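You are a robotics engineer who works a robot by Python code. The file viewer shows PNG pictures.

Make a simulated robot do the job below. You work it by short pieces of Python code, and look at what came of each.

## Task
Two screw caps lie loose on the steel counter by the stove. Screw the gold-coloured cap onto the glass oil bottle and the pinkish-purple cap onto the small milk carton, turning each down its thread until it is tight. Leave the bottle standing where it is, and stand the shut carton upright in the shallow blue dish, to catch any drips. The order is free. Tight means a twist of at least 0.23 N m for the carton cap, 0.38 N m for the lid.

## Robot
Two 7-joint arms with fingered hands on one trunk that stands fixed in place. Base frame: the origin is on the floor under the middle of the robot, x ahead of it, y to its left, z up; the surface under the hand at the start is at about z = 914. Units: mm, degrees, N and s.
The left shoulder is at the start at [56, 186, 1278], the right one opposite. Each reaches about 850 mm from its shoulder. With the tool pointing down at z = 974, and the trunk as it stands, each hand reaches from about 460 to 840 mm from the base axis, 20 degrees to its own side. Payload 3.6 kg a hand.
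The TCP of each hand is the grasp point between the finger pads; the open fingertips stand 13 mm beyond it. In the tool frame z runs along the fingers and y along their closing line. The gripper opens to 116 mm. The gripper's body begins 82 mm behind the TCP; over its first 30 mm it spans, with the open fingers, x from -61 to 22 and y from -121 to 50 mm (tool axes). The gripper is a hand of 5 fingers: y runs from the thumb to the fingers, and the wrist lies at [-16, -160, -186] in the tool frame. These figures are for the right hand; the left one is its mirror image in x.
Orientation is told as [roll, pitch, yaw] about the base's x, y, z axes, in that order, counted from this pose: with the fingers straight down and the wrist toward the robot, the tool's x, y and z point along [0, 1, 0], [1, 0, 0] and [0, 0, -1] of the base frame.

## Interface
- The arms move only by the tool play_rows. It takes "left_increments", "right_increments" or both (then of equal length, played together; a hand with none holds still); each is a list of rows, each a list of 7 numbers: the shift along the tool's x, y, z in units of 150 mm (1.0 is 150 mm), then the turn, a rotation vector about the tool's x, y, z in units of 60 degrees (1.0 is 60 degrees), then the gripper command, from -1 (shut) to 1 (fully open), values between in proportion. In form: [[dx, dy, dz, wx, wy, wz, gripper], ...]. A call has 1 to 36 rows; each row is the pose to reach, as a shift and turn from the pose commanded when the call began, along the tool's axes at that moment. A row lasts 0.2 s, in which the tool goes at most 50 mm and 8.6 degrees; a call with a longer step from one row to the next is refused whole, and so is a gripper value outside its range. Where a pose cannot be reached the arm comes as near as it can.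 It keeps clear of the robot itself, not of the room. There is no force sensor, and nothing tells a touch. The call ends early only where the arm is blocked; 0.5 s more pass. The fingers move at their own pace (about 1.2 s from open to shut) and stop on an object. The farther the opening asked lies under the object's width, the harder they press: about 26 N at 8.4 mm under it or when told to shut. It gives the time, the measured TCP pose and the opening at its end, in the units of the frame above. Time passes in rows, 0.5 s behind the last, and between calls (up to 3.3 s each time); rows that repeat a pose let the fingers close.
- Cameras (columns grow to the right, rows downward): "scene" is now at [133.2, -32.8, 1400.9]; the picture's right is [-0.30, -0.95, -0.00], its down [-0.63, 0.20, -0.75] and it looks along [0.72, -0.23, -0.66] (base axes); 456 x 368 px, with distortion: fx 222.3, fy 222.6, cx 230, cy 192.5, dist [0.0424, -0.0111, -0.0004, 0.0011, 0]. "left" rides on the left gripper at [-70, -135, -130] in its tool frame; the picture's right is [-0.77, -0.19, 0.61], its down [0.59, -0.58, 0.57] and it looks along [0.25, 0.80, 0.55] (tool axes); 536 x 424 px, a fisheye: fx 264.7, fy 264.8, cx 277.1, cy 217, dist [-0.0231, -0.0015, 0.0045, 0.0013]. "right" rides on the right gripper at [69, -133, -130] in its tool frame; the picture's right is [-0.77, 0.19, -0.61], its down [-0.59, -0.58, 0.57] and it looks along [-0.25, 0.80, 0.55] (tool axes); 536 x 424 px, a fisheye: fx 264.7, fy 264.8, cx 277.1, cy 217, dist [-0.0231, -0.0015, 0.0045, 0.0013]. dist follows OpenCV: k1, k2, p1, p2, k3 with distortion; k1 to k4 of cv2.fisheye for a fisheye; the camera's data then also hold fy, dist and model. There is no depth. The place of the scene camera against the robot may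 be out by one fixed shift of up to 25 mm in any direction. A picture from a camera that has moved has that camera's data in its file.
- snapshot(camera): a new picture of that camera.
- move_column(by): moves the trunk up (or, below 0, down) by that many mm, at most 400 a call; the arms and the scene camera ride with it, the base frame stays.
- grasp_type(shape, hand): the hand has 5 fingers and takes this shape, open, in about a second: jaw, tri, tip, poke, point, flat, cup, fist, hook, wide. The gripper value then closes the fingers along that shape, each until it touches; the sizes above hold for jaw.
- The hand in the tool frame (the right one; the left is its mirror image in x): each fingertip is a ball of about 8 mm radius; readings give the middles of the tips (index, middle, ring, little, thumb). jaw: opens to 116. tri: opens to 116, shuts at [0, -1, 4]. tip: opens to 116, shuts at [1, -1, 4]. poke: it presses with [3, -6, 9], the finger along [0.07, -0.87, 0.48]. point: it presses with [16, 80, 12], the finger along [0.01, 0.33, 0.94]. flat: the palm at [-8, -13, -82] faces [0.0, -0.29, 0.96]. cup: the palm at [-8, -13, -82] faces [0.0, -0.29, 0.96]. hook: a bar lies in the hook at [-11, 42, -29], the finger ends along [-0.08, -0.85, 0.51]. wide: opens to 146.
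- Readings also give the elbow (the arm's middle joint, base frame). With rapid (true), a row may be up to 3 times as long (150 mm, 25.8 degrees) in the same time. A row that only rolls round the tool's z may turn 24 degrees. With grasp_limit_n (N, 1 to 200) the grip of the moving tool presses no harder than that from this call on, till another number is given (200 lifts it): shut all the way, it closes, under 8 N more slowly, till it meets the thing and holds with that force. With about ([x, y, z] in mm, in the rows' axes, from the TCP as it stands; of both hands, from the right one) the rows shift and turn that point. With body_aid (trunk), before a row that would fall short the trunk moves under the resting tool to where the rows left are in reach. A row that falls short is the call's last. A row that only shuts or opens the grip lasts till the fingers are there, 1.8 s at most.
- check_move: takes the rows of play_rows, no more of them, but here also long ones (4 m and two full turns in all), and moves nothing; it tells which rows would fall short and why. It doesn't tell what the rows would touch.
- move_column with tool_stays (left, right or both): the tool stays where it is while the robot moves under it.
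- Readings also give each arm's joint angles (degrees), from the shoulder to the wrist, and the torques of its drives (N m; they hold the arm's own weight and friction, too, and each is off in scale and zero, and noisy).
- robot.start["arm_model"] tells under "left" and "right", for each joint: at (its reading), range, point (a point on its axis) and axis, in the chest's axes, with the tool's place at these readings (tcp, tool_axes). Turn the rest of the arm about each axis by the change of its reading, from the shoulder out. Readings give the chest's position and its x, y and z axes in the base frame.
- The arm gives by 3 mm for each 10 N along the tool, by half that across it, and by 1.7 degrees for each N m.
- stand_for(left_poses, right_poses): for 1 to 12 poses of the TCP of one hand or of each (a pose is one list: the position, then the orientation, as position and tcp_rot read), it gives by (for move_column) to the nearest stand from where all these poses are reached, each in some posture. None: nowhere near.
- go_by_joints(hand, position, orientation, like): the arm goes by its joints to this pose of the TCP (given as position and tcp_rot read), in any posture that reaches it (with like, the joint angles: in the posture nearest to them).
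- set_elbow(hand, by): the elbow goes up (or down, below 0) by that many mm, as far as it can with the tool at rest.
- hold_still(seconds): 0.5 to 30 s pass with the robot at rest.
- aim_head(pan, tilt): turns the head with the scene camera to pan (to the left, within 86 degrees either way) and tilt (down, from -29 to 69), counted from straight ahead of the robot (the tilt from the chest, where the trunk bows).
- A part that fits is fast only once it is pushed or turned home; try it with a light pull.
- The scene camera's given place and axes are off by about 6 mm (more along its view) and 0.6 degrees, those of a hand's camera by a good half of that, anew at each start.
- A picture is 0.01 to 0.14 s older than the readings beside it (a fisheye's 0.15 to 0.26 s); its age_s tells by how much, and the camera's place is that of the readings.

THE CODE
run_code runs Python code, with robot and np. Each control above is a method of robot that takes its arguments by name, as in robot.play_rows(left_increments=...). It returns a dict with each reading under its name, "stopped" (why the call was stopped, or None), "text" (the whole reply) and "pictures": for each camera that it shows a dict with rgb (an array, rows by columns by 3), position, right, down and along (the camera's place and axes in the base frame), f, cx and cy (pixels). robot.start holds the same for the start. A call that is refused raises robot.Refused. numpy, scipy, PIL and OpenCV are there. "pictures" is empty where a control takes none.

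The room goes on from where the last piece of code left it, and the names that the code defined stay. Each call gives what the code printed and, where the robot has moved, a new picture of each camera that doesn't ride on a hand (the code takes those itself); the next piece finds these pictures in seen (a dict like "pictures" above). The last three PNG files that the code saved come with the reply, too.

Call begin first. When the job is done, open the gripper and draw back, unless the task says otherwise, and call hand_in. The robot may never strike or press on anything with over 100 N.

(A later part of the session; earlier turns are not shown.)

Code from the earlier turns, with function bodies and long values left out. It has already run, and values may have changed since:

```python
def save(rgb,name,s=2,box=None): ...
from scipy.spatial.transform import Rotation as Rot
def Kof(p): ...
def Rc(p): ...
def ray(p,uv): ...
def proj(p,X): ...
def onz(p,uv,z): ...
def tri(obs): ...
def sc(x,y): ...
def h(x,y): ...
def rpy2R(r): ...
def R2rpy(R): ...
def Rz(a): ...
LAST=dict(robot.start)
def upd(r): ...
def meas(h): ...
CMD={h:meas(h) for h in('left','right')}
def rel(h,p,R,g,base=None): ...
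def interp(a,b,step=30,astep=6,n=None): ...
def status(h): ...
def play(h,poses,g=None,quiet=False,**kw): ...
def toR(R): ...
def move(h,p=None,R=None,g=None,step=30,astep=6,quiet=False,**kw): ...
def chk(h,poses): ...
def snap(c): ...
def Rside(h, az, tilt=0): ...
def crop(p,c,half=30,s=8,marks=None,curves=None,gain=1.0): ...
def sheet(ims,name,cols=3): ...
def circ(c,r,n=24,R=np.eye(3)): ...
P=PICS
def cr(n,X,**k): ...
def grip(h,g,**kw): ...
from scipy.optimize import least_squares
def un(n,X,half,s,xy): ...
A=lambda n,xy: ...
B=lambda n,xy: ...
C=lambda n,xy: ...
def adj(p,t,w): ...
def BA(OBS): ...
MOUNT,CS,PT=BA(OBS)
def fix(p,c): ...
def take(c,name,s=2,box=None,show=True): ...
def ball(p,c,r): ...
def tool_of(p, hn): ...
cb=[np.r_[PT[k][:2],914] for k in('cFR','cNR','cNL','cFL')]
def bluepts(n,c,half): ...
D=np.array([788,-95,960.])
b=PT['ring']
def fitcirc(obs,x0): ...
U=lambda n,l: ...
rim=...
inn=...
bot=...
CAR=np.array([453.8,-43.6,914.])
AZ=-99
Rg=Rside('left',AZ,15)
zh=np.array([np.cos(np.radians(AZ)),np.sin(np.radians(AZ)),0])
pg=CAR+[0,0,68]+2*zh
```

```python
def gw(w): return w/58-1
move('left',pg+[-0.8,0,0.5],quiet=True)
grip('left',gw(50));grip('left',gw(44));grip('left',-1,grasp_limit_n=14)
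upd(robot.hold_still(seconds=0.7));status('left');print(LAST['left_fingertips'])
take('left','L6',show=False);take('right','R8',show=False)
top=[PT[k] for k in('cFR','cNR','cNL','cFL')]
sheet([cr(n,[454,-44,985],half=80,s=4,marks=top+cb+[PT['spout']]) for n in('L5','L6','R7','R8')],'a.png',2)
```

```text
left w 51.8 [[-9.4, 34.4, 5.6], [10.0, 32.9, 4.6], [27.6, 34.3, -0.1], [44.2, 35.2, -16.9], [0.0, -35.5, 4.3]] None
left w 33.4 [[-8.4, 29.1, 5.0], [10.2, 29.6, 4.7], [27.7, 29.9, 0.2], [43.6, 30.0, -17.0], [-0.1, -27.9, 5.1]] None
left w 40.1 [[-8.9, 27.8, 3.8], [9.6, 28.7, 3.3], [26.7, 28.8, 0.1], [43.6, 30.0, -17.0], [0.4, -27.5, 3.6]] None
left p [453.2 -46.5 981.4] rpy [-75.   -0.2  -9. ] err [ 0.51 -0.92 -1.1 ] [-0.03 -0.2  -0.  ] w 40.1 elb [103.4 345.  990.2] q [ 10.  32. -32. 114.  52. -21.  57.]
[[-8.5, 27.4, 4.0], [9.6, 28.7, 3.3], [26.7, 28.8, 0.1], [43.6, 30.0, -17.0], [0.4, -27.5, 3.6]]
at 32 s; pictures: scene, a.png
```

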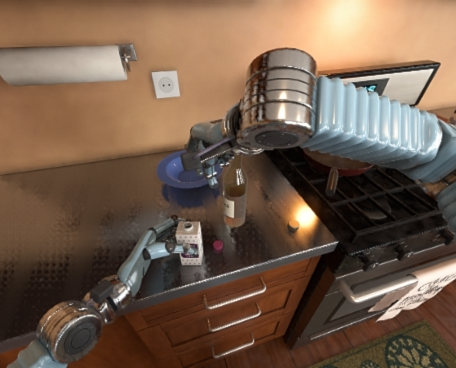

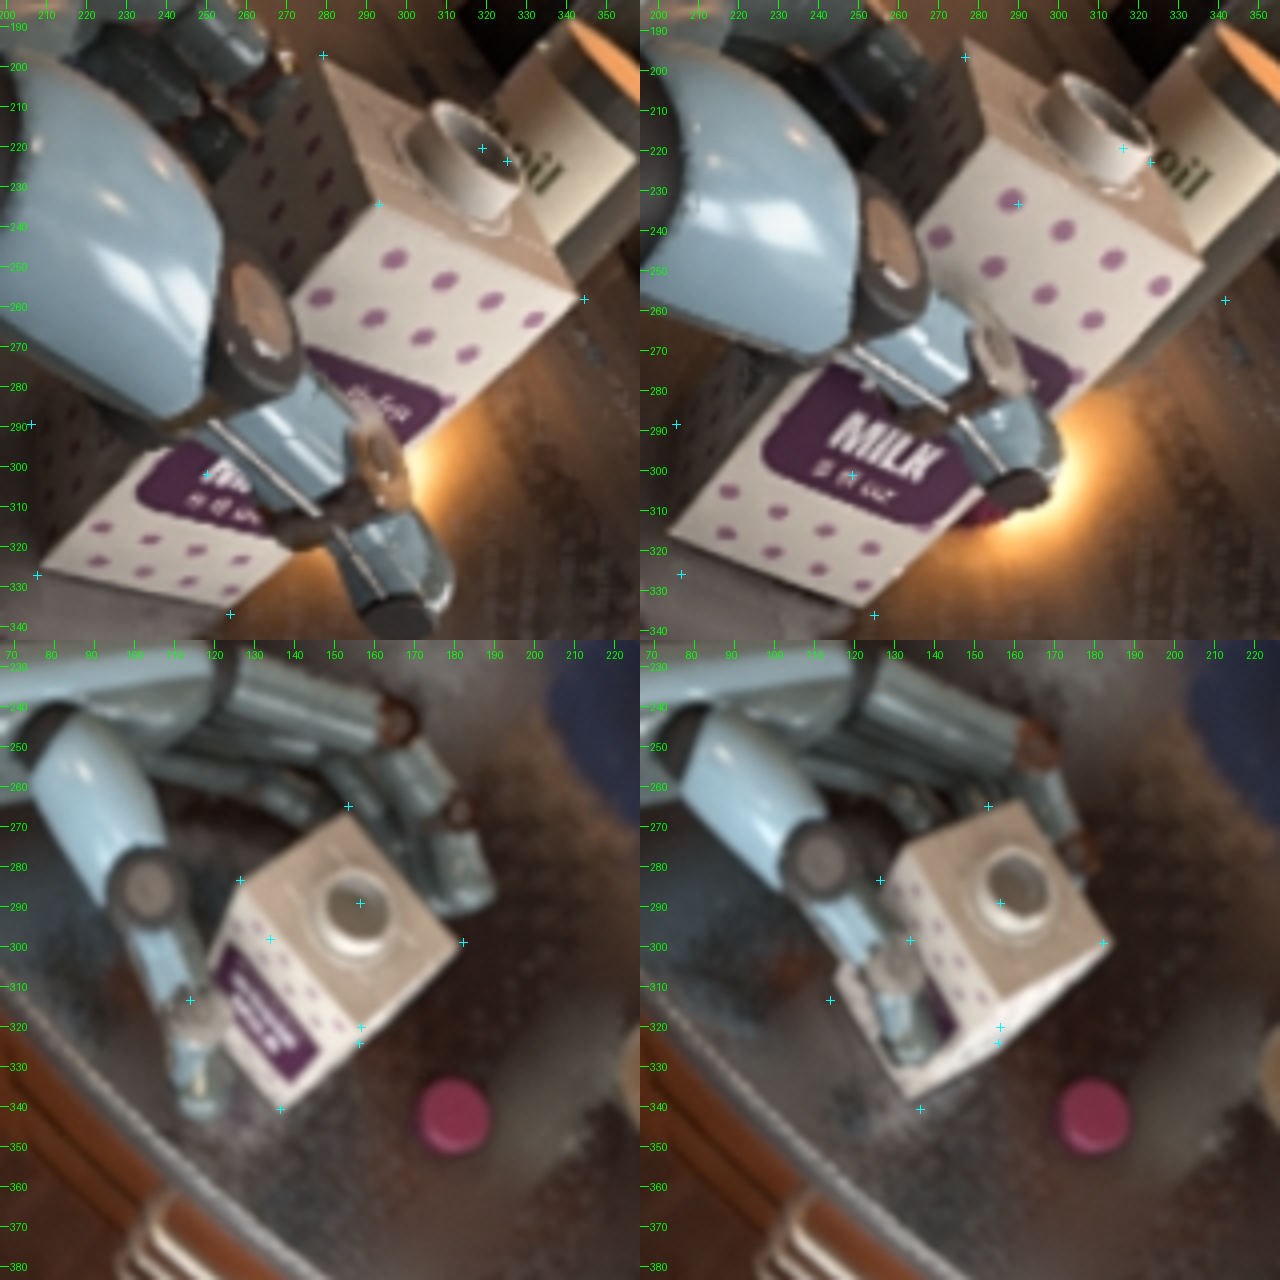

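```python
CM={'FR':[20,-23.6,109],'NR':[-20,-23.6,109],'NL':[-20,23.6,109],'FL':[20,23.6,109],'bFR':[20,-23.6,0],'bNR':[-20,-23.6,0],'bNL':[-20,23.6,0],'bFL':[20,23.6,0],'sp':[0,0,116.4]}
def fitcarton(obs,c0,yaw0):
    def f(x):
        R=Rot.from_euler('xyz',x[3:],degrees=True).as_matrix()
        return np.concatenate([proj(P[n],x[:3]+R@np.array(CM[k]))-uv for n,k,uv in obs])
    s=least_squares(f,[*c0,0,0,yaw0]);R=Rot.from_euler('xyz',s.x[3:],degrees=True).as_matrix()
    print('base',s.x[:3],'rpy',s.x[3:],'spout',s.x[:3]+R@np.array(CM['sp']),'res',np.abs(s.fun).max());return s.x[:3],R
def O(n,X,half,s,d): return [(n,k,un(n,X,half,s,xy)) for k,xy in d.items()]
X=[454,-44,985]
fitcarton(O('L5',X,80,4,{'FL':(323,60),'NL':(376,204),'NR':(579,297),'bNL':(39,567),'bNR':(226,606),'sp':(479,146)})+O('R7',X,80,4,{'FL':(347,812),'NL':(237,888),'NR':(357,1036),'FR':(463,949),'bNR':(279,1110),'sp':(357,909)}),CAR,-9)
fitcarton(O('L6',X,80,4,{'FL':(966,37),'NL':(986,130),'NR':(1206,266),'bNL':(668,533),'bNR':(858,606),'sp':(1107,113)})+O('R8',X,80,4,{'FL':(1017,797),'NL':(902,851),'NR':(1010,997),'FR':(1116,942),'bNR':(908,1096),'sp':(1016,884)}),CAR,-9)
```

```text
base [455.43 -43.78 914.02] rpy [ 0.09 -0.95 -8.83] spout [ 453.5   -43.67 1030.4 ] res 2.08277781648394
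base [457.23 -42.   915.58] rpy [  0.14   2.53 -17.3 ] spout [ 462.06  -43.79 1031.87] res 1.9910935161090038
at 32 s; pictures: none, as the robot has not moved
```

```python
def about(h,c,Rw,dp=(0,0,0)):
    p,R=CMD[h];c=np.array(c,float);return c+Rw@(p-c)+np.array(dp,float),Rw@R
cb0,cR0=np.array([457.2,-42,915.6]),Rot.from_euler('xyz',[0.1,3,-17.3],degrees=True).as_matrix()
pl,RL=CMD['left'];CIN=(RL.T@(cb0-pl),RL.T@cR0)
def carton():
    pl,RL=CMD['left'];return pl+RL@CIN[0],RL@CIN[1]
def setcarton(b,R):
    RL=R@CIN[1].T;return np.array(b,float)-RL@CIN[0],RL
move('left',CMD['left'][0]+[0,0,12],step=4)
move('left',*setcarton([520,15,924],Rz(0)),step=8,astep=2)
move('right',[500,-50,1150],[0,0,0])
upd(robot.hold_still(seconds=0.7));print(LAST['left_fingertips'])
take('left','L7',show=False);take('right','R9',show=False);take('scene','S1',show=False)
def cpts():
    b,R=carton();return [b+R@np.array(v) for v in CM.values()]
sheet([cr(n,[520,15,995],half=80,s=4,marks=cpts()) for n in('L7','R9')],'a.png',2)
```

```text
left p [452.6 -46.7 994.1] rpy [-75.   -0.1  -9.1] err [-0.09 -1.12 -0.4 ] [-0.02 -0.1  -0.1 ] w 39.9 elb [102.6 341.9 990.4] q [ 10.  32. -30. 116.  51. -24.  59.]
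left p [514.    8.2 989.5] rpy [-75.4  -3.    8.4] err [ 0.74 -2.16 -1.15] [ 0.14 -0.03  0.09] w 38.7 elb [ 68.2 282.7 960.4] q [  3.  19. -19. 113.  35. -24.  62.]
right p [ 500.9  -50.1 1150. ] rpy [-0.3  0.1  0.2] err [ 0.9 -0.1  0. ] [-0.3  0.1  0.2] w 29.8 elb [ 327.  -340.  1243.3] q [  75.   48.  -48.  128.   46. -105.   78.]
[[-7.0, 28.3, 4.9], [10.2, 27.6, 4.2], [26.8, 29.1, -1.5], [44.0, 28.4, -16.7], [1.5, -27.5, 4.1]]
at 37 s; pictures: scene, a.png
```

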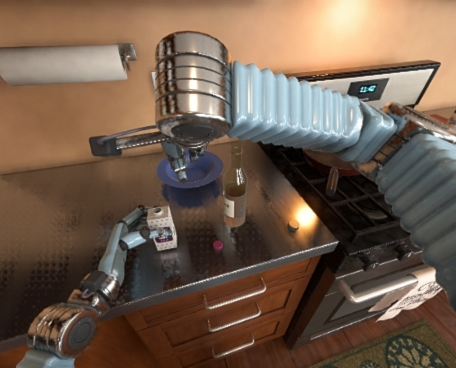

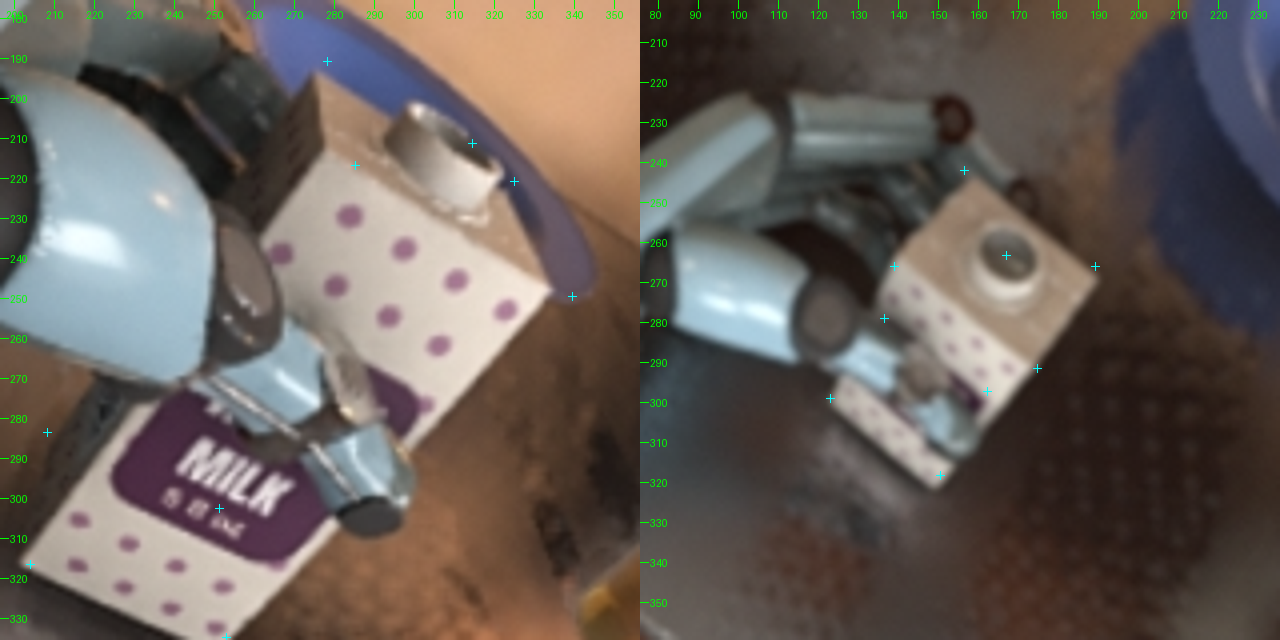

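```python
X=[520,15,995]
b,R=fitcarton(O('L7',X,80,4,{'FL':(315,69),'NL':(324,148),'NR':(553,290),'bNL':(20,564),'sp':(455,144)})+O('R9',X,80,4,{'FL':(971,181),'NL':(890,263),'NR':(1022,375),'FR':(1100,283),'bNR':(934,491),'bNL':(828,397),'sp':(1005,257)}),[520,15,924],0)
print(Rot.from_matrix(R).as_euler('xyz',degrees=True))
```

```text
base [517.25  13.41 921.75] rpy [-1.66  1.78 -7.54] spout [ 521.26   16.28 1038.04] res 2.7482605941814313
[-1.66  1.78 -7.54]
at 37 s; pictures: none, as the robot has not moved
```

```python
pl,RL=CMD['left'];CIN=(RL.T@(b-pl),RL.T@R)
move('left',*setcarton([518,14,918],Rz(-6)),step=3,astep=1)
move('left',*setcarton([518,14,913.5],Rz(-6)),step=1.5,astep=1)
upd(robot.hold_still(seconds=0.5));status('left')
take('left','L8',show=False);take('right','R10',show=False)
grip('left',gw(50));upd(robot.hold_still(seconds=0.5));status('left')
take('left','L9',show=False);take('right','R11',show=False)
X=[518,14,985]
sheet([cr(n,X,half=80,s=4,marks=cpts()) for n in('L8','L9','R10','R11')],'a.png',2)
```

```text
left p [512.5   8.1 985.7] rpy [-74.6  -4.9   9.5] err [ 0.73 -0.99 -0.92] [-0.21  0.18 -0.27] w 38.7 elb [ 59.7 275.6 954.8] q [  2.  17. -19. 113.  32. -23.  60.]
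left p [513.    8.1 981.7] rpy [-74.5  -4.9   9.5] err [ 1.23 -0.99 -0.42] [-0.12  0.2  -0.26] w 38.7 elb [ 60.8 275.9 954.8] q [  2.  17. -19. 112.  32. -22.  60.]
left p [513.    8.1 981.7] rpy [-74.5  -4.9   9.5] err [ 1.23 -0.99 -0.42] [-0.12  0.2  -0.26] w 38.7 elb [ 56.2 276.7 952.2] q [  2.  17. -19. 112.  32. -22.  60.]
left w 51.5 [[-8.5, 33.1, 4.9], [10.0, 33.5, 4.8], [27.5, 34.1, -0.1], [44.0, 35.3, -17.2], [0.5, -32.6, 5.0]] None
left p [513.    8.  981.8] rpy [-74.5  -4.9   9.5] err [ 1.23 -1.09 -0.32] [-0.12  0.2  -0.26] w 51.1 elb [ 60.3 274.7 952.8] q [  2.  17. -19. 112.  32. -22.  60.]
at 41 s; pictures: scene, a.png
```

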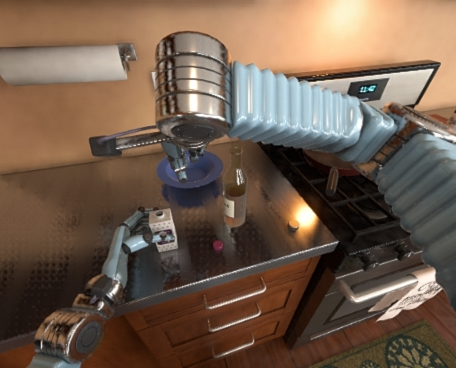

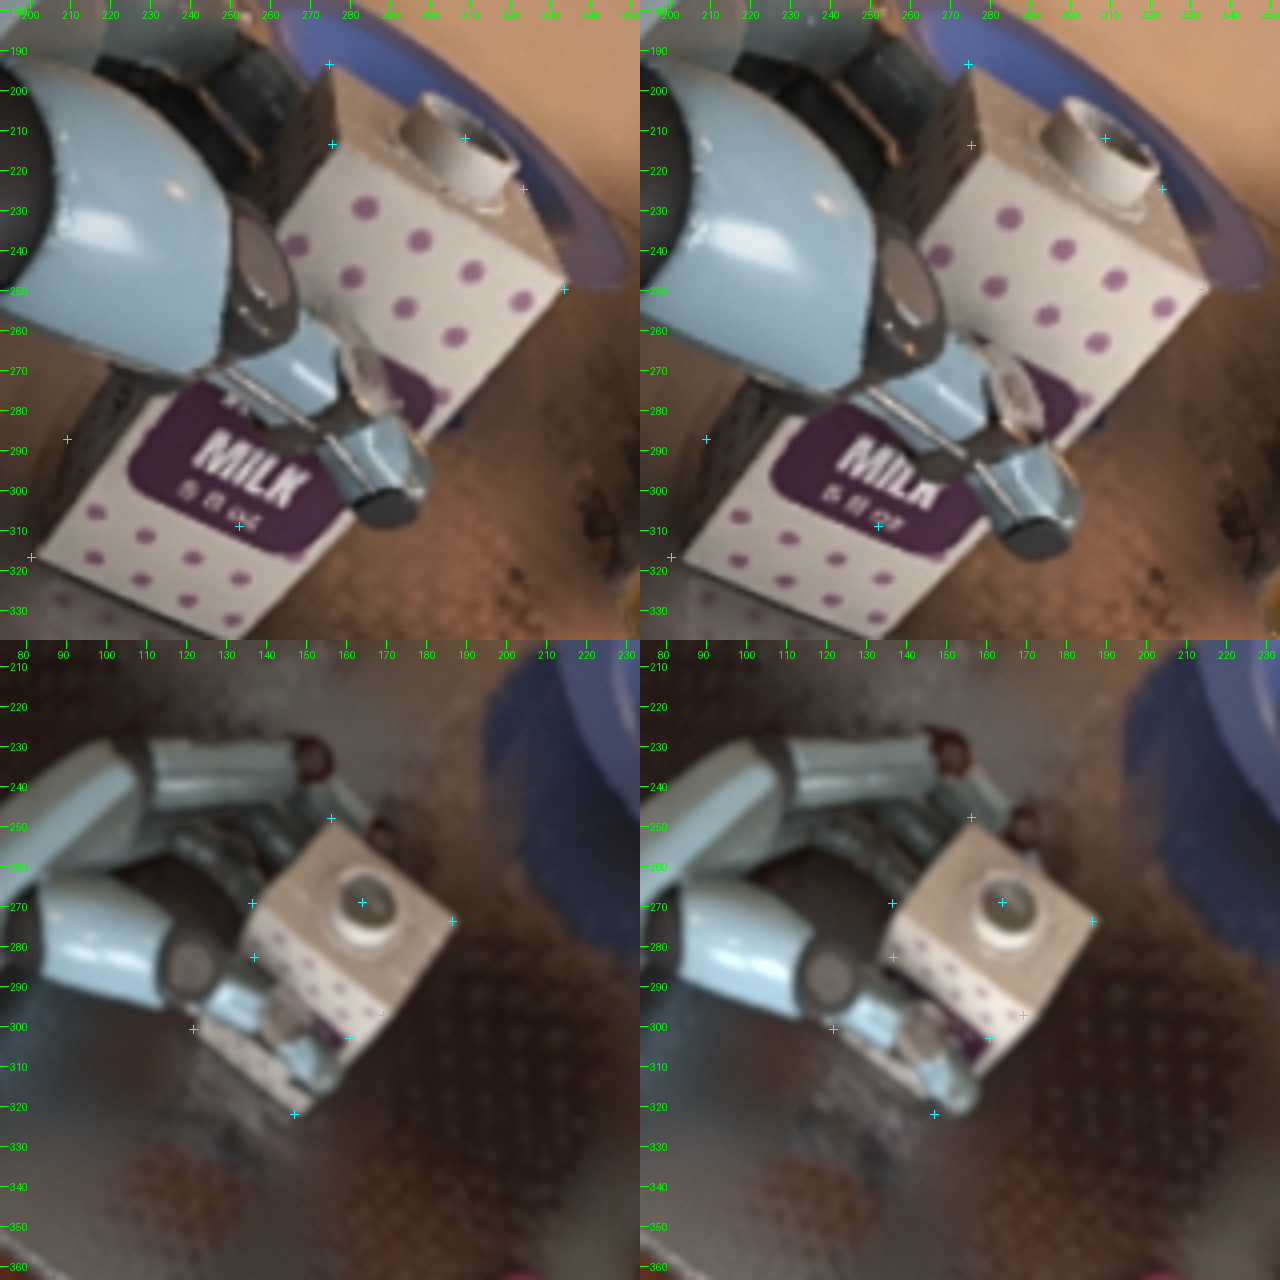

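```python
k=PT['pink']
print(chk('right',[([k[0],k[1],1100],[0,0,0]),([k[0],k[1],928],[0,0,0])]))
move('right',[k[0]-10,k[1]+10,1150],[0,0,0],g=gw(42))
move('right',[k[0]-10,k[1]+10,1000],step=15)
move('right',[k[0],k[1],960],step=8)
upd(robot.hold_still(seconds=0.5));status('right');print(LAST['right_fingertips'])
take('right','R12');take('left','L10')
sheet([cr('R12',k,half=50,s=6,curves=[circ(k,12.7),circ([*k[:2],914],12.7)])],'a.png')
```

```text
every row is in reach
right fingertips at the last pose, as now bent (base frame): [[492.0, -101.0, 924.0], [493.0, -120.0, 924.0], [443.0, -135.0, 980.0], [441.0, -147.0, 989.0], [447.0, -110.0, 925.0]]
right p [ 460.   -99.9 1150.4] rpy [ 0.1 -0.1 -0.1] err [-0.61  0.34  0.4 ] [ 0.1 -0.1 -0.1] w 41.7 elb [ 290.7 -395.3 1262.2] q [  71.   60.  -45.  140.   52. -102.   82.]
right p [ 459.1 -100.6 1000.1] rpy [ 0.  -0.2 -0.1] err [-1.51 -0.36  0.1 ] [-0.  -0.2 -0.1] w 41.7 elb [ 263.  -403.6 1170.8] q [ 54.  57. -62. 138.  23. -92.  86.]
right p [ 470.1 -109.   960.9] rpy [ 0.  -0.1 -0.2] err [-0.51  1.24  0.9 ] [-0.  -0.1 -0.2] w 41.7 elb [ 249.2 -409.  1157.2] q [ 50.  57. -65. 134.  17. -85.  85.]
right p [ 470.2 -109.   961.1] rpy [ 0.  -0.1 -0.2] err [-0.41  1.24  1.1 ] [-0.  -0.1 -0.2] w 41.7 elb [ 249.2 -409.  1157.2] q [ 50.  57. -65. 134.  17. -85.  85.]
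[[8.9, 28.5, 4.1], [-10.3, 28.3, 4.9], [-25.2, -26.7, -51.1], [-36.8, -29.1, -60.1], [0.3, -30.3, 5.4]]
at 47 s; pictures: scene, R12.png, L10.png, a.png
```

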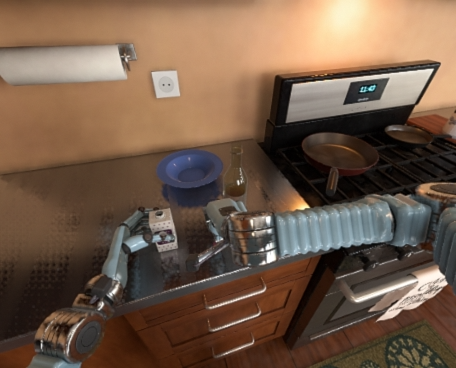

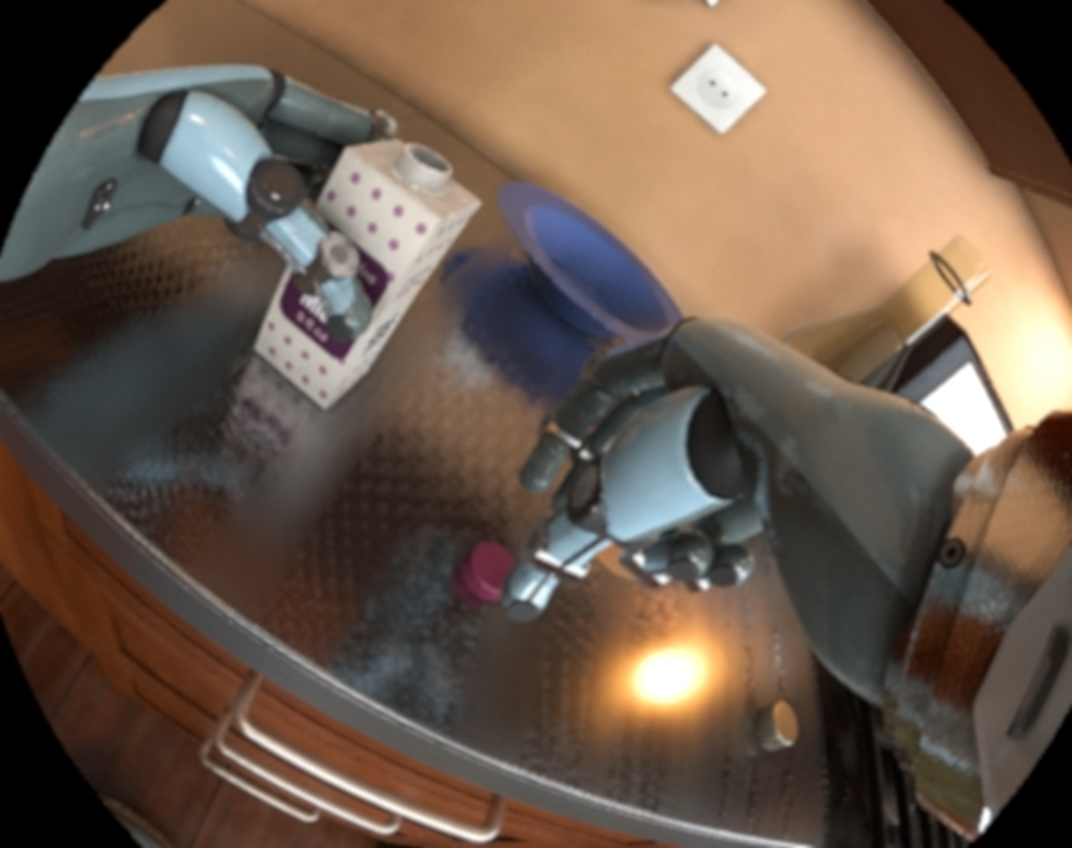

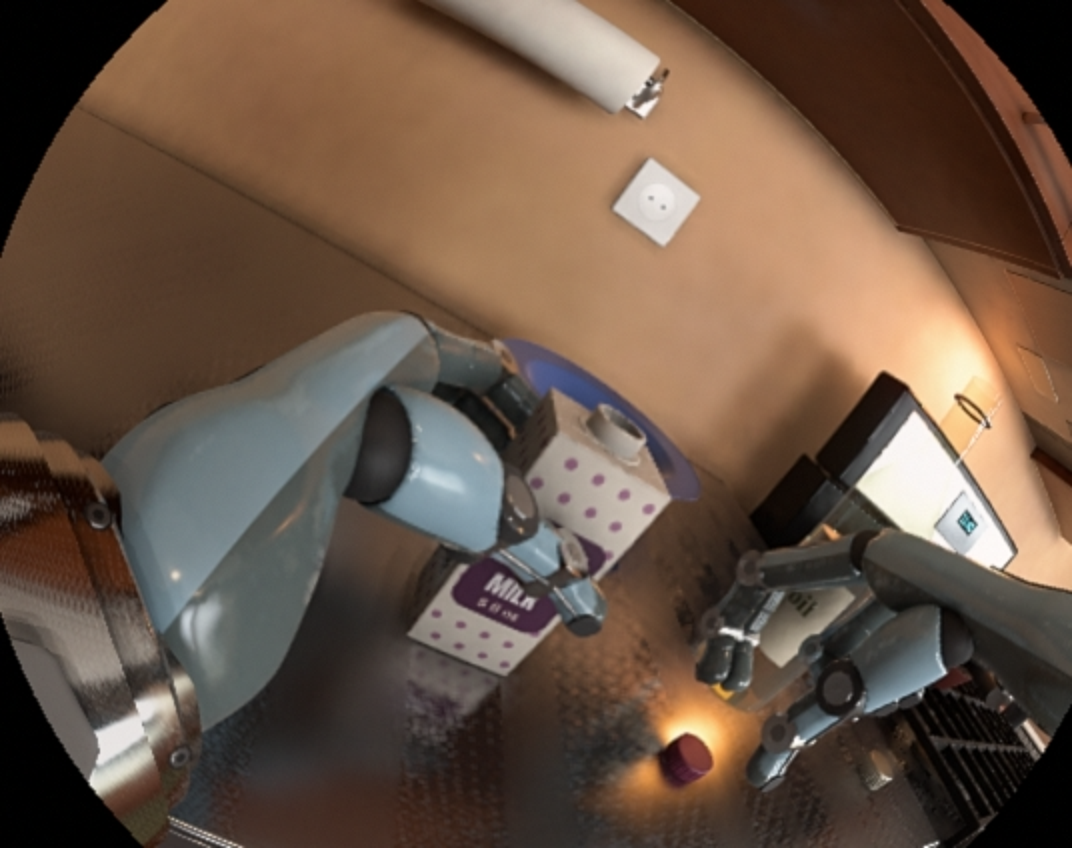

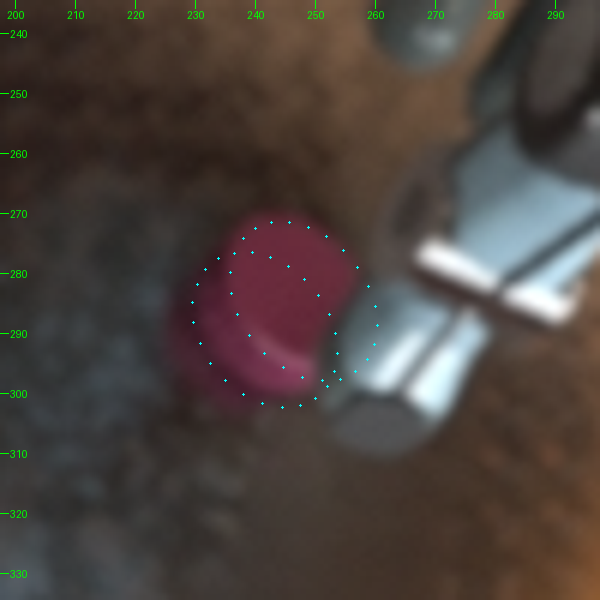

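```python
def rd(h):
    p,R=meas(h);pc,Rc_=CMD[h]
    print('cmd',pc,'err',p-pc,np.degrees(Rot.from_matrix(R@Rc_.T).as_rotvec()),'tq',np.array(LAST[h+'_joint torques']),'w',LAST[h+'_width'],'tips',np.array(LAST[h+'_fingertips'])[[0,1,4]].ravel())
move('right',[k[0],k[1]-0.5,935],step=5,quiet=True);rd('right')
for z in (932,930,929,928,927,926,925):
    move('right',[k[0],k[1]-0.5,z],quiet=True);rd('right')
    if meas('right')[0][2]-z>2.2: break
take('right','R13',show=False);take('left','L11',show=False)
sheet([cr(n,k,half=40,s=8,curves=[circ(k,12.7),circ([*k[:2],914],12.7)]) for n in('R13','L11')],'a.png')
```

```text
cmd [ 470.61 -110.74  935.  ] err [-0.41  0.24  0.3 ] [-0.  -0.1 -0.2] tq [10.12  3.57  8.55  4.43 -1.53  0.08  0.23] w 41.7 tips [  8.9  28.5   4.1 -10.3  28.3   4.9   0.3 -30.3   5.4]
cmd [ 470.61 -110.74  932.  ] err [-1.41  0.94 -0.2 ] [-0.  -0.1 -0.1] tq [10.16  3.65  8.34  4.41 -1.53  0.03  0.22] w 41.7 tips [  8.9  28.5   4.1 -10.3  28.3   4.9   0.3 -30.3   5.4]
cmd [ 470.61 -110.74  930.  ] err [ 0.29 -0.36  1.1 ] [ 0.1 -0.1 -0.1] tq [10.2   3.31  8.55  4.08 -1.6   0.05  0.16] w 41.7 tips [  8.9  28.5   4.1 -10.3  28.3   4.9   0.3 -30.3   5.4]
cmd [ 470.61 -110.74  929.  ] err [ 0.09 -1.16  0.3 ] [ 0.1 -0.1 -0.2] tq [10.02  3.53  8.57  4.08 -1.54  0.08  0.17] w 41.7 tips [  8.9  28.5   4.1 -10.3  28.3   4.9   0.3 -30.3   5.4]
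cmd [ 470.61 -110.74  928.  ] err [ 0.29 -1.16  1.2 ] [-0.  -0.1 -0.2] tq [10.21  3.58  8.56  4.2  -1.5   0.03  0.15] w 41.7 tips [  8.9  28.5   4.1 -10.3  28.3   4.9   0.3 -30.3   5.4]
cmd [ 470.61 -110.74  927.  ] err [ 0.29 -0.26  1.2 ] [ 0.1 -0.2 -0.1] tq [ 9.63  3.69  8.19  4.13 -1.29  0.01  0.17] w 42.0 tips [  8.9  28.5   4.1 -10.3  28.3   4.9   0.3 -30.3   5.4]
cmd [ 470.61 -110.74  926.  ] err [ 0.79 -1.66  1.4 ] [ 0.2 -0.3 -0.3] tq [ 9.31  3.29  7.24  4.68 -1.13 -0.03  0.18] w 41.9 tips [  9.1  29.5   5.7 -10.3  28.3   4.9   0.3 -30.3   5.4]
cmd [ 470.61 -110.74  925.  ] err [ 0.79 -1.56  2.  ] [ 0.1 -0.4 -0.2] tq [ 9.1   3.65  6.52  3.81 -0.78  0.11  0.16] w 42.0 tips [  8.8  29.1   4.5 -10.3  28.3   4.9   0.3 -30.3   5.4]
at 52 s; pictures: scene, a.png
```

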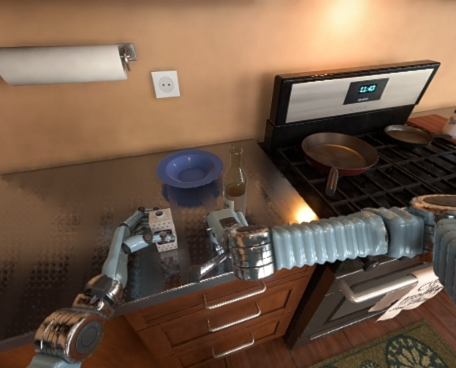

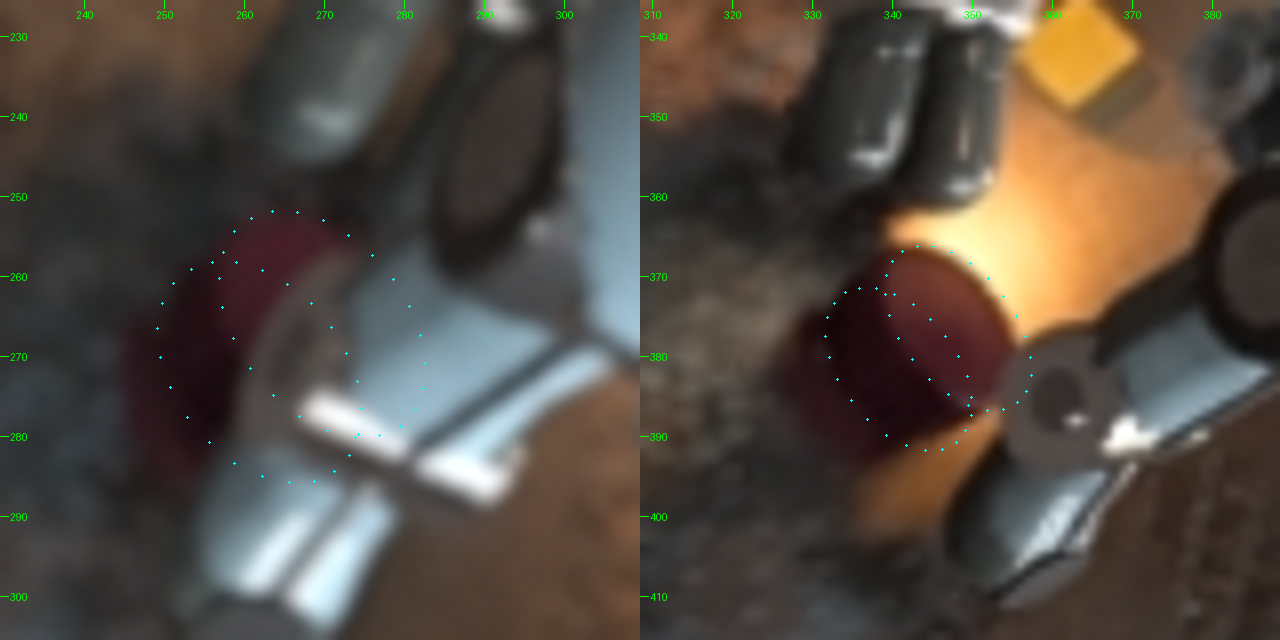

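```python
move('right',[k[0],k[1]+0.3,928.2],quiet=True);rd('right')
grip('right',gw(32));grip('right',-1,grasp_limit_n=12);upd(robot.hold_still(seconds=0.5));rd('right')
take('left','L12',show=False)
move('right',[k[0],k[1]+0.3,950],step=5,quiet=True);upd(robot.hold_still(seconds=0.5));rd('right')
take('right','R14',show=False);take('left','L13',show=False)
dz=np.array([0,0,950-928.2])
sheet([cr('L12',k,half=30,s=8,gain=1.5,curves=[circ(k,12.7),circ([*k[:2],914],12.7)])]+[cr(n,k+dz,half=30,s=8,gain=1.5,curves=[circ(k+dz,12.7),circ([*k[:2],914]+dz,12.7)]) for n in('R14','L13')],'a.png')
```

```text
cmd [ 470.61 -109.94  928.2 ] err [-0.21  0.14  1.2 ] [ 0.1 -0.2 -0.2] tq [10.9   3.81  9.02  4.37 -1.43 -0.13  0.15] w 42.7 tips [  8.8  29.1   4.5  -8.5  29.1   4.4   0.3 -30.3   5.4]
right w 31.7 [[8.8, 24.7, 4.4], [-10.0, 23.6, 4.4], [-26.0, -26.8, -51.1], [-36.8, -29.1, -60.1], [-0.3, -23.8, 3.9]] None
right w 18.8 [[8.8, 15.1, 4.1], [-9.8, 16.6, 4.6], [-24.2, -26.8, -56.6], [-37.4, -28.4, -66.1], [0.0, -17.0, 5.5]] None
cmd [ 470.61 -109.94  928.2 ] err [0.59 0.24 1.  ] [ 0.1 -0.2 -0.2] tq [10.72  3.63  8.61  4.53 -1.47 -0.07  0.12] w 15.1 tips [  8.8  15.1   4.1  -9.5  16.    4.8  -0.1 -16.6   3.2]
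cmd [ 470.61 -109.94  950.  ] err [-1.41 -1.76  1.3 ] [-0.  -0.2 -0.3] tq [10.27  3.31  8.44  4.03 -1.47  0.    0.21] w 15.0 tips [  8.8  15.1   4.1  -9.5  16.    4.8   0.8 -18.    4.5]
at 57 s; pictures: scene, a.png
```

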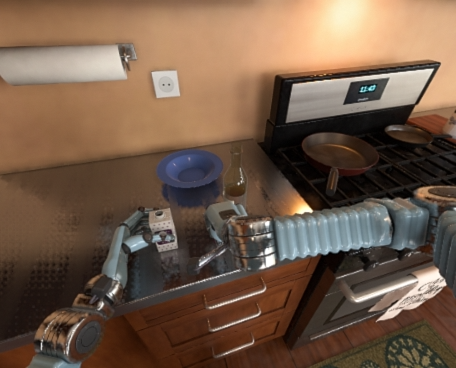

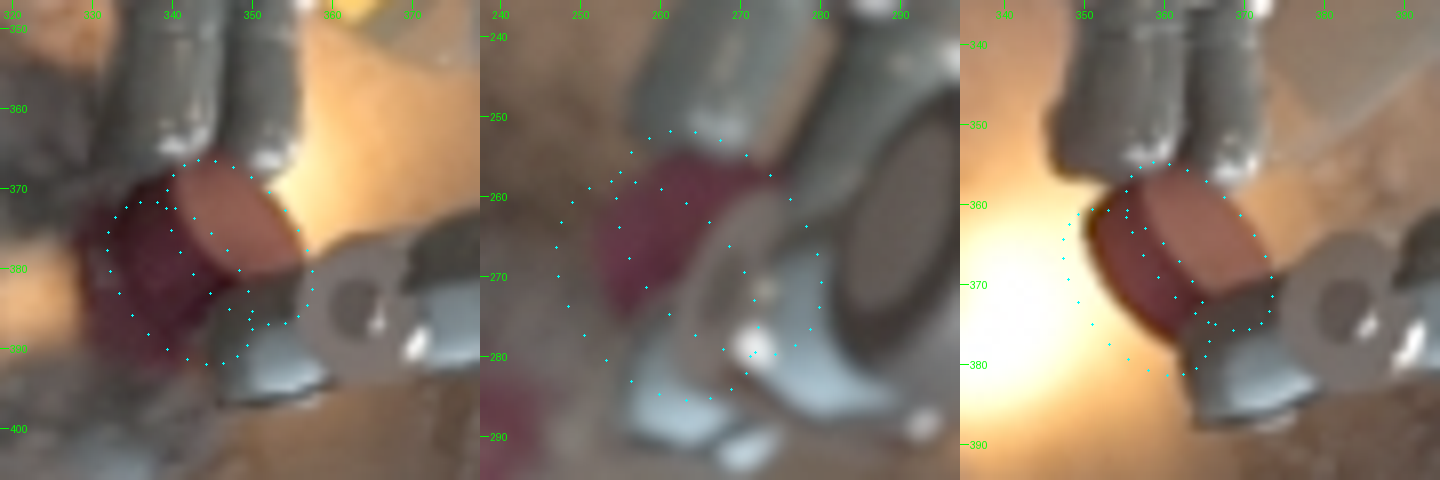

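```python
print(P['L13']['position'])
move('right',[462,-95,1090],step=15,quiet=True)
move('right',[490,10,1092],[0,0,0],step=15);upd(robot.hold_still(seconds=0.5));rd('right')
take('left','L14');take('right','R15',show=False)
def capm(n,c,r,hh,Rin=np.eye(3)):
    p,R=n
    return [circ(p+R@np.array(c),r,R=R@Rin),circ(p+R@(np.array(c)+Rin@[0,0,hh]),r,R=R@Rin)]
pr=meas('right')
sheet([cr(n,pr[0],half=36,s=9,gain=1.3,curves=capm(pr,[0,0,4.5],12.7,10)) for n in('L14','R15')],'a.png')
```

```text
[ 354.6    91.58 1072.8 ]
right p [ 489.8    9.5 1091.5] rpy [ 0.  -0.2 -0.3] err [-0.2 -0.5 -0.5] [-0.  -0.2 -0.3] w 15.0 elb [ 348.2 -290.4 1217.9] q [  75.   38.  -59.  125.   36. -106.   87.]
cmd [ 490.   10. 1092.] err [-0.1 -0.5 -0.5] [ 0.1 -0.2 -0.2] tq [12.58  2.87  9.2   1.14 -1.44 -0.02  0.19] w 15.0 tips [  8.8  15.1   4.1  -9.5  16.    4.8   0.8 -18.    4.5]
at 62 s; pictures: scene, L14.png, a.png
```

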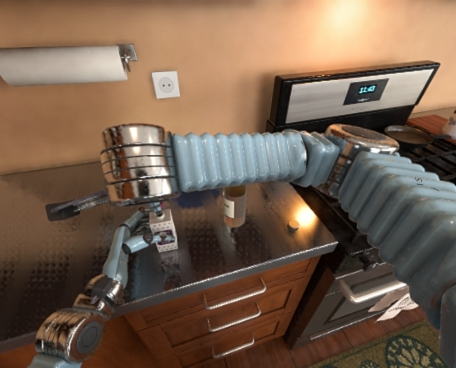

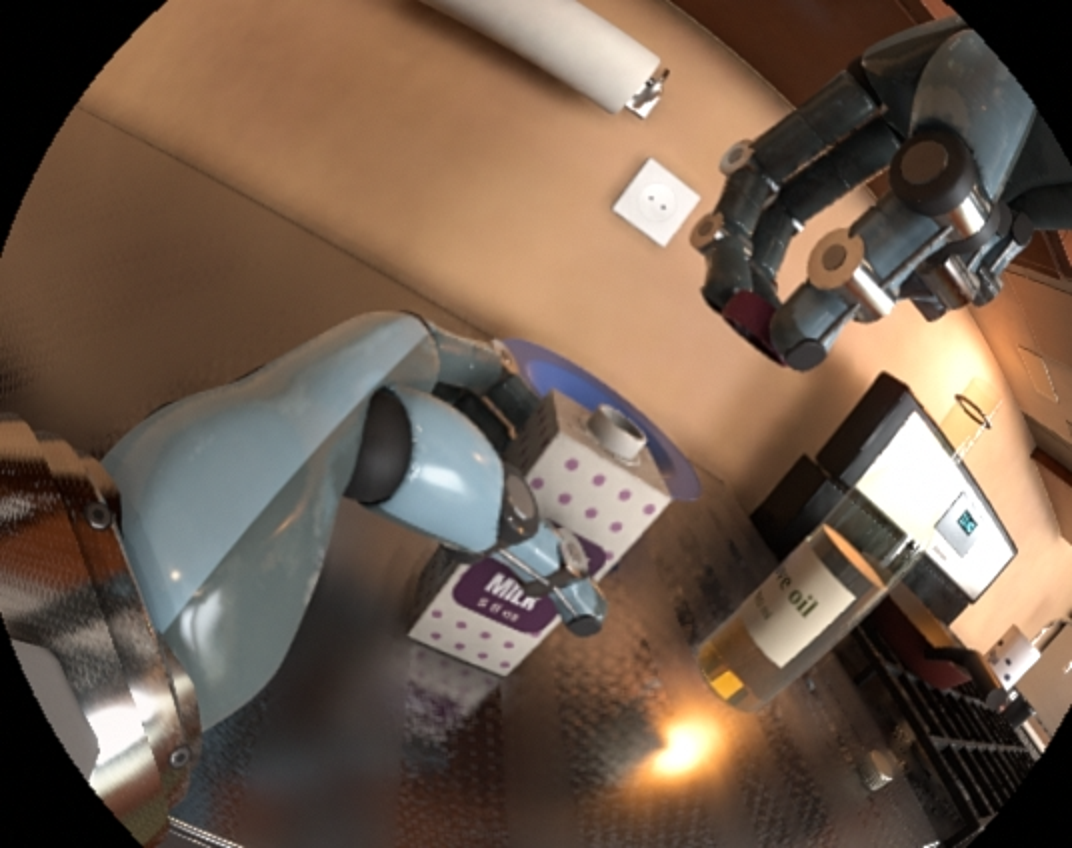

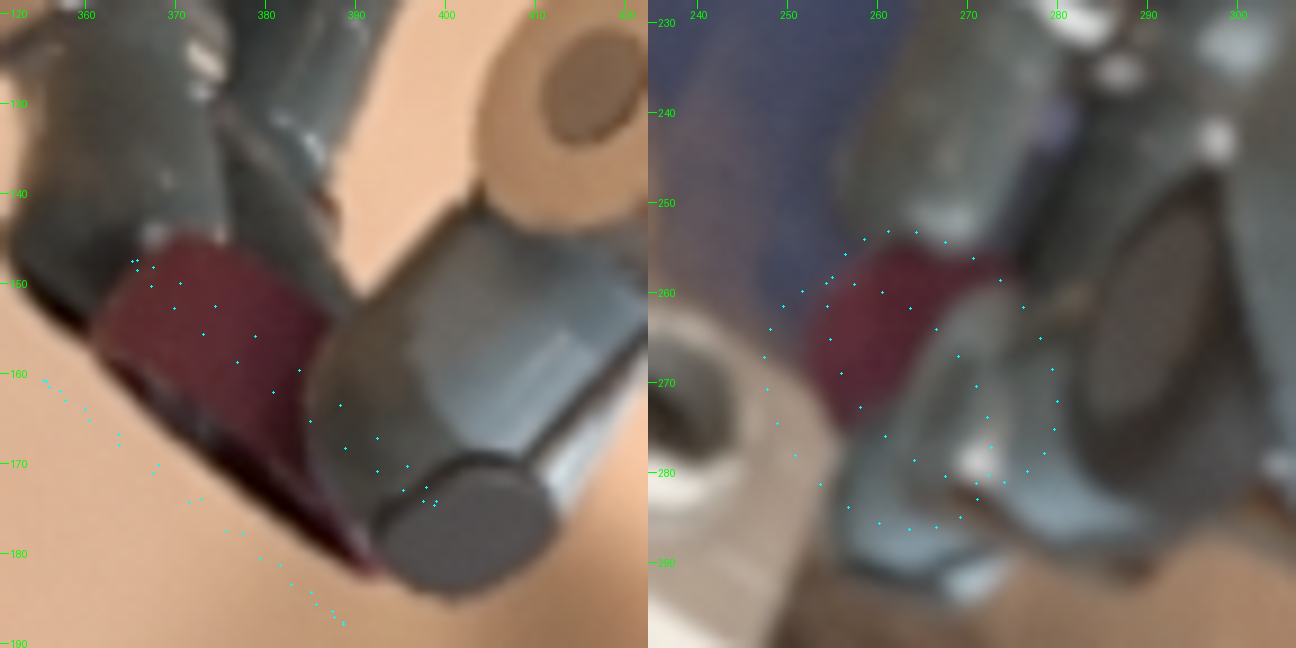

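```python
print(chk('right',[([490,10,1092],[0,0,y]) for y in(20,40,55)]))
move('right',[490,10,1092],[0,0,55]);upd(robot.hold_still(seconds=0.5));rd('right');take('left','L15',show=False);PR={'L14':pr,'L15':meas('right')}
move('right',[490,10,1125],[0,0,35]);upd(robot.hold_still(seconds=0.5));rd('right');take('left','L16',show=False);PR['L16']=meas('right')
sheet([cr(n,PR[n][0],half=32,s=10,gain=1.6,curves=capm(PR[n],[0,0,1],11.7,9.5)) for n in('L14','L15','L16')],'a.png',2)
```

```text
every row is in reach
right fingertips at the last pose, as now bent (base frame): [[491.0, 27.0, 1089.0], [506.0, 18.0, 1088.0], [496.0, -26.0, 1158.0], [505.0, -34.0, 1165.0], [479.0, -5.0, 1089.0]]
right p [ 489.8    8.2 1091.9] rpy [-0.2 -0.2 55.3] err [-0.2 -1.8 -0.1] [ 0.05 -0.28  0.3 ] w 14.7 elb [ 293.6 -392.2 1237.2] q [ 68.  58. -54. 118.  72. -53.  20.]
cmd [ 490.   10. 1092.] err [-0.4 -1.7 -0.1] [-0.03 -0.22  0.2 ] tq [12.89  3.36 10.63  0.83 -0.43  1.13  0.23] w 14.7 tips [  9.8  13.6   4.1  -9.4  16.1   3.6  -1.1 -18.8   2.7]
right p [ 490.1   11.1 1124.9] rpy [ 0.   0.  35.2] err [ 0.1  1.1 -0.1] [-0.   0.   0.2] w 13.7 elb [ 307.8 -370.2 1250.4] q [ 73.  55. -53. 125.  56. -70.  51.]
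cmd [ 490.   10. 1125.] err [0.2 1.  0.1] [-0.12  0.16  0.2 ] tq [12.75  3.59  9.89 -0.23 -1.1   0.78  0.12] w 13.7 tips [  9.8  13.6   4.1  -9.4  16.1   3.6   0.7 -18.3   3.9]
at 67 s; pictures: scene, a.png
```

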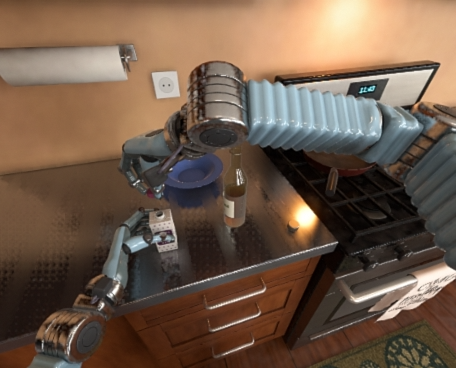

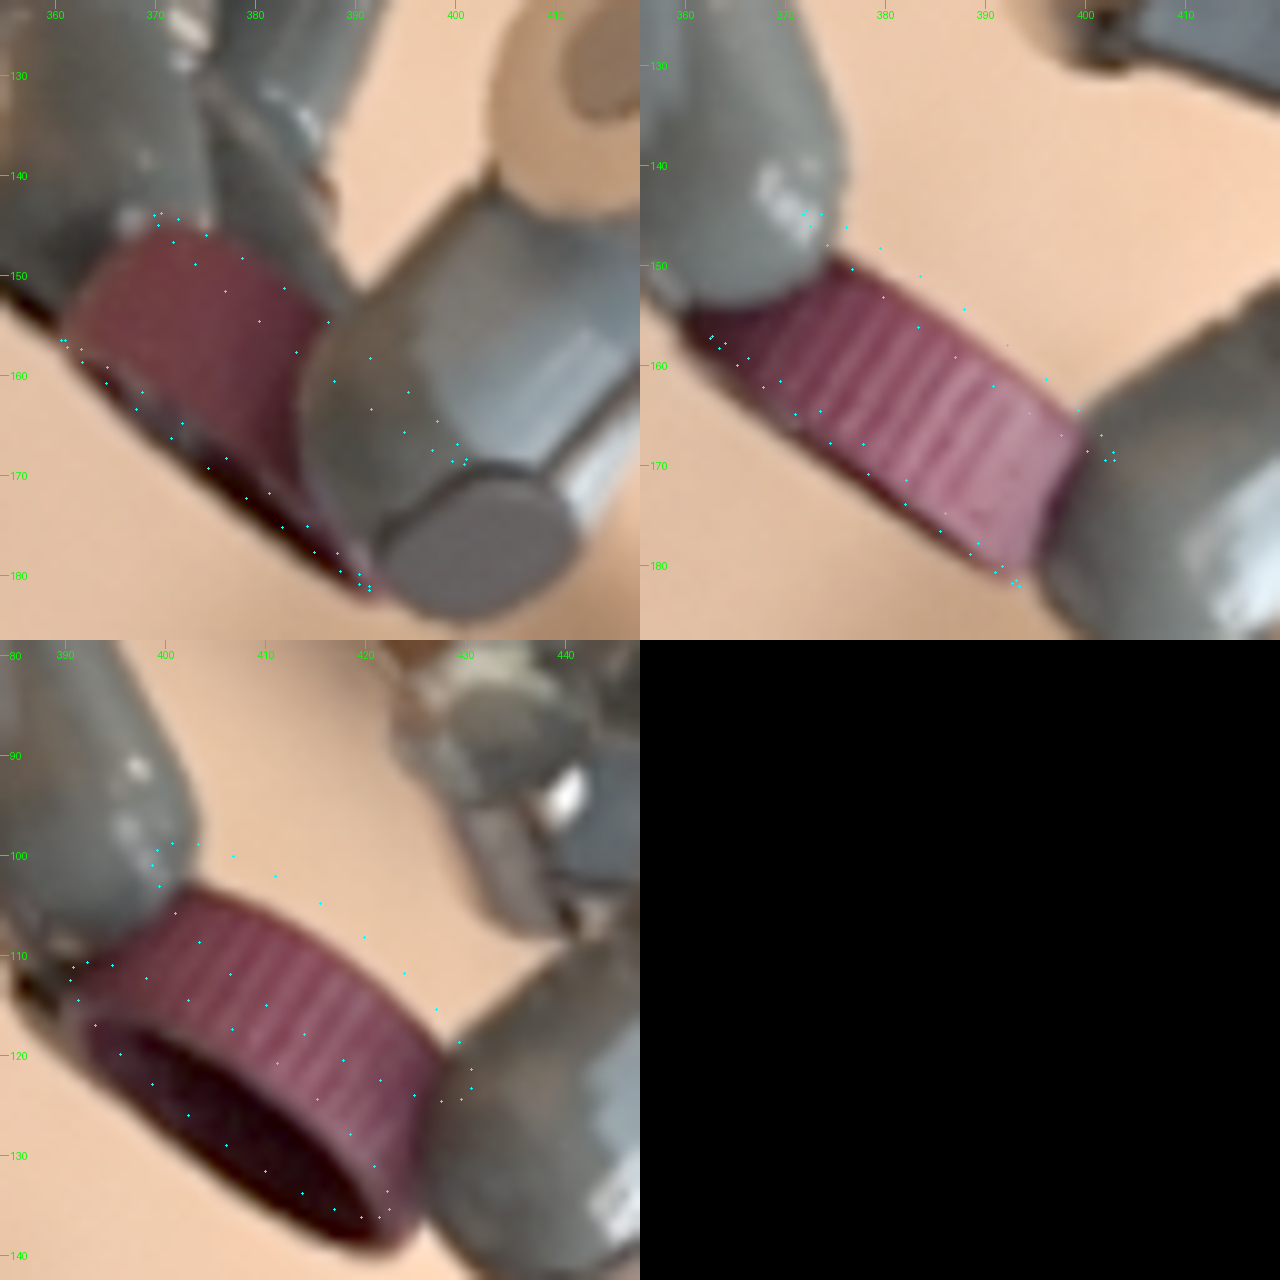

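```python
grip('left',gw(44));grip('left',-1,grasp_limit_n=20);upd(robot.hold_still(seconds=0.5));rd('left')
move('right',[518,14,1095],[0,0,45]);upd(robot.hold_still(seconds=0.5));rd('right')
take('left','L17',show=False);take('right','R16',show=False);PR['L17']=meas('right')
X=[518,14,1025]
sheet([cr(n,X,half=40,s=8,marks=cpts()) for n in('L17','R16')]+[cr('L17',PR['L17'][0],half=32,s=10,gain=1.6,curves=capm(PR['L17'],[0,0,3.5],11.7,8.5)),cr('L9',X,half=40,s=8,marks=cpts())],'a.png',2)
```

```text
left w 32.4 [[-8.9, 27.4, 5.7], [9.6, 28.6, 5.0], [26.8, 29.0, 0.2], [42.7, 29.0, -17.5], [0.0, -29.0, 4.9]] None
left w 38.1 [[-8.4, 26.7, 4.6], [9.6, 27.0, 5.3], [27.1, 28.6, 0.1], [43.6, 23.5, -17.2], [0.1, -26.0, 4.8]] None
cmd [511.77   9.09 982.12] err [ 1.43 -0.99 -0.52] [ 0.11  0.03 -0.24] tq [ 7.44 -0.21  1.16  7.61  0.21  1.59  0.07] w 38.1 tips [ -8.4  26.7   4.6   9.6  27.    5.3   0.1 -26.    4.8]
right p [ 517.6   13.3 1095.2] rpy [ 0.3  0.  44.8] err [-0.4 -0.7  0.2] [ 0.21  0.21 -0.2 ] w 13.7 elb [ 305.7 -370.9 1230.5] q [ 69.  54. -54. 116.  62. -58.  33.]
cmd [ 518.   14. 1095.] err [-0.4 -0.8  0.4] [ 0.28  0.14 -0.4 ] tq [13.12  3.68 10.48  0.99 -0.7   1.04  0.24] w 13.7 tips [  9.8  13.6   4.1  -9.4  16.1   3.6   0.4 -18.4   4.2]
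at 70 s; pictures: scene, a.png
```

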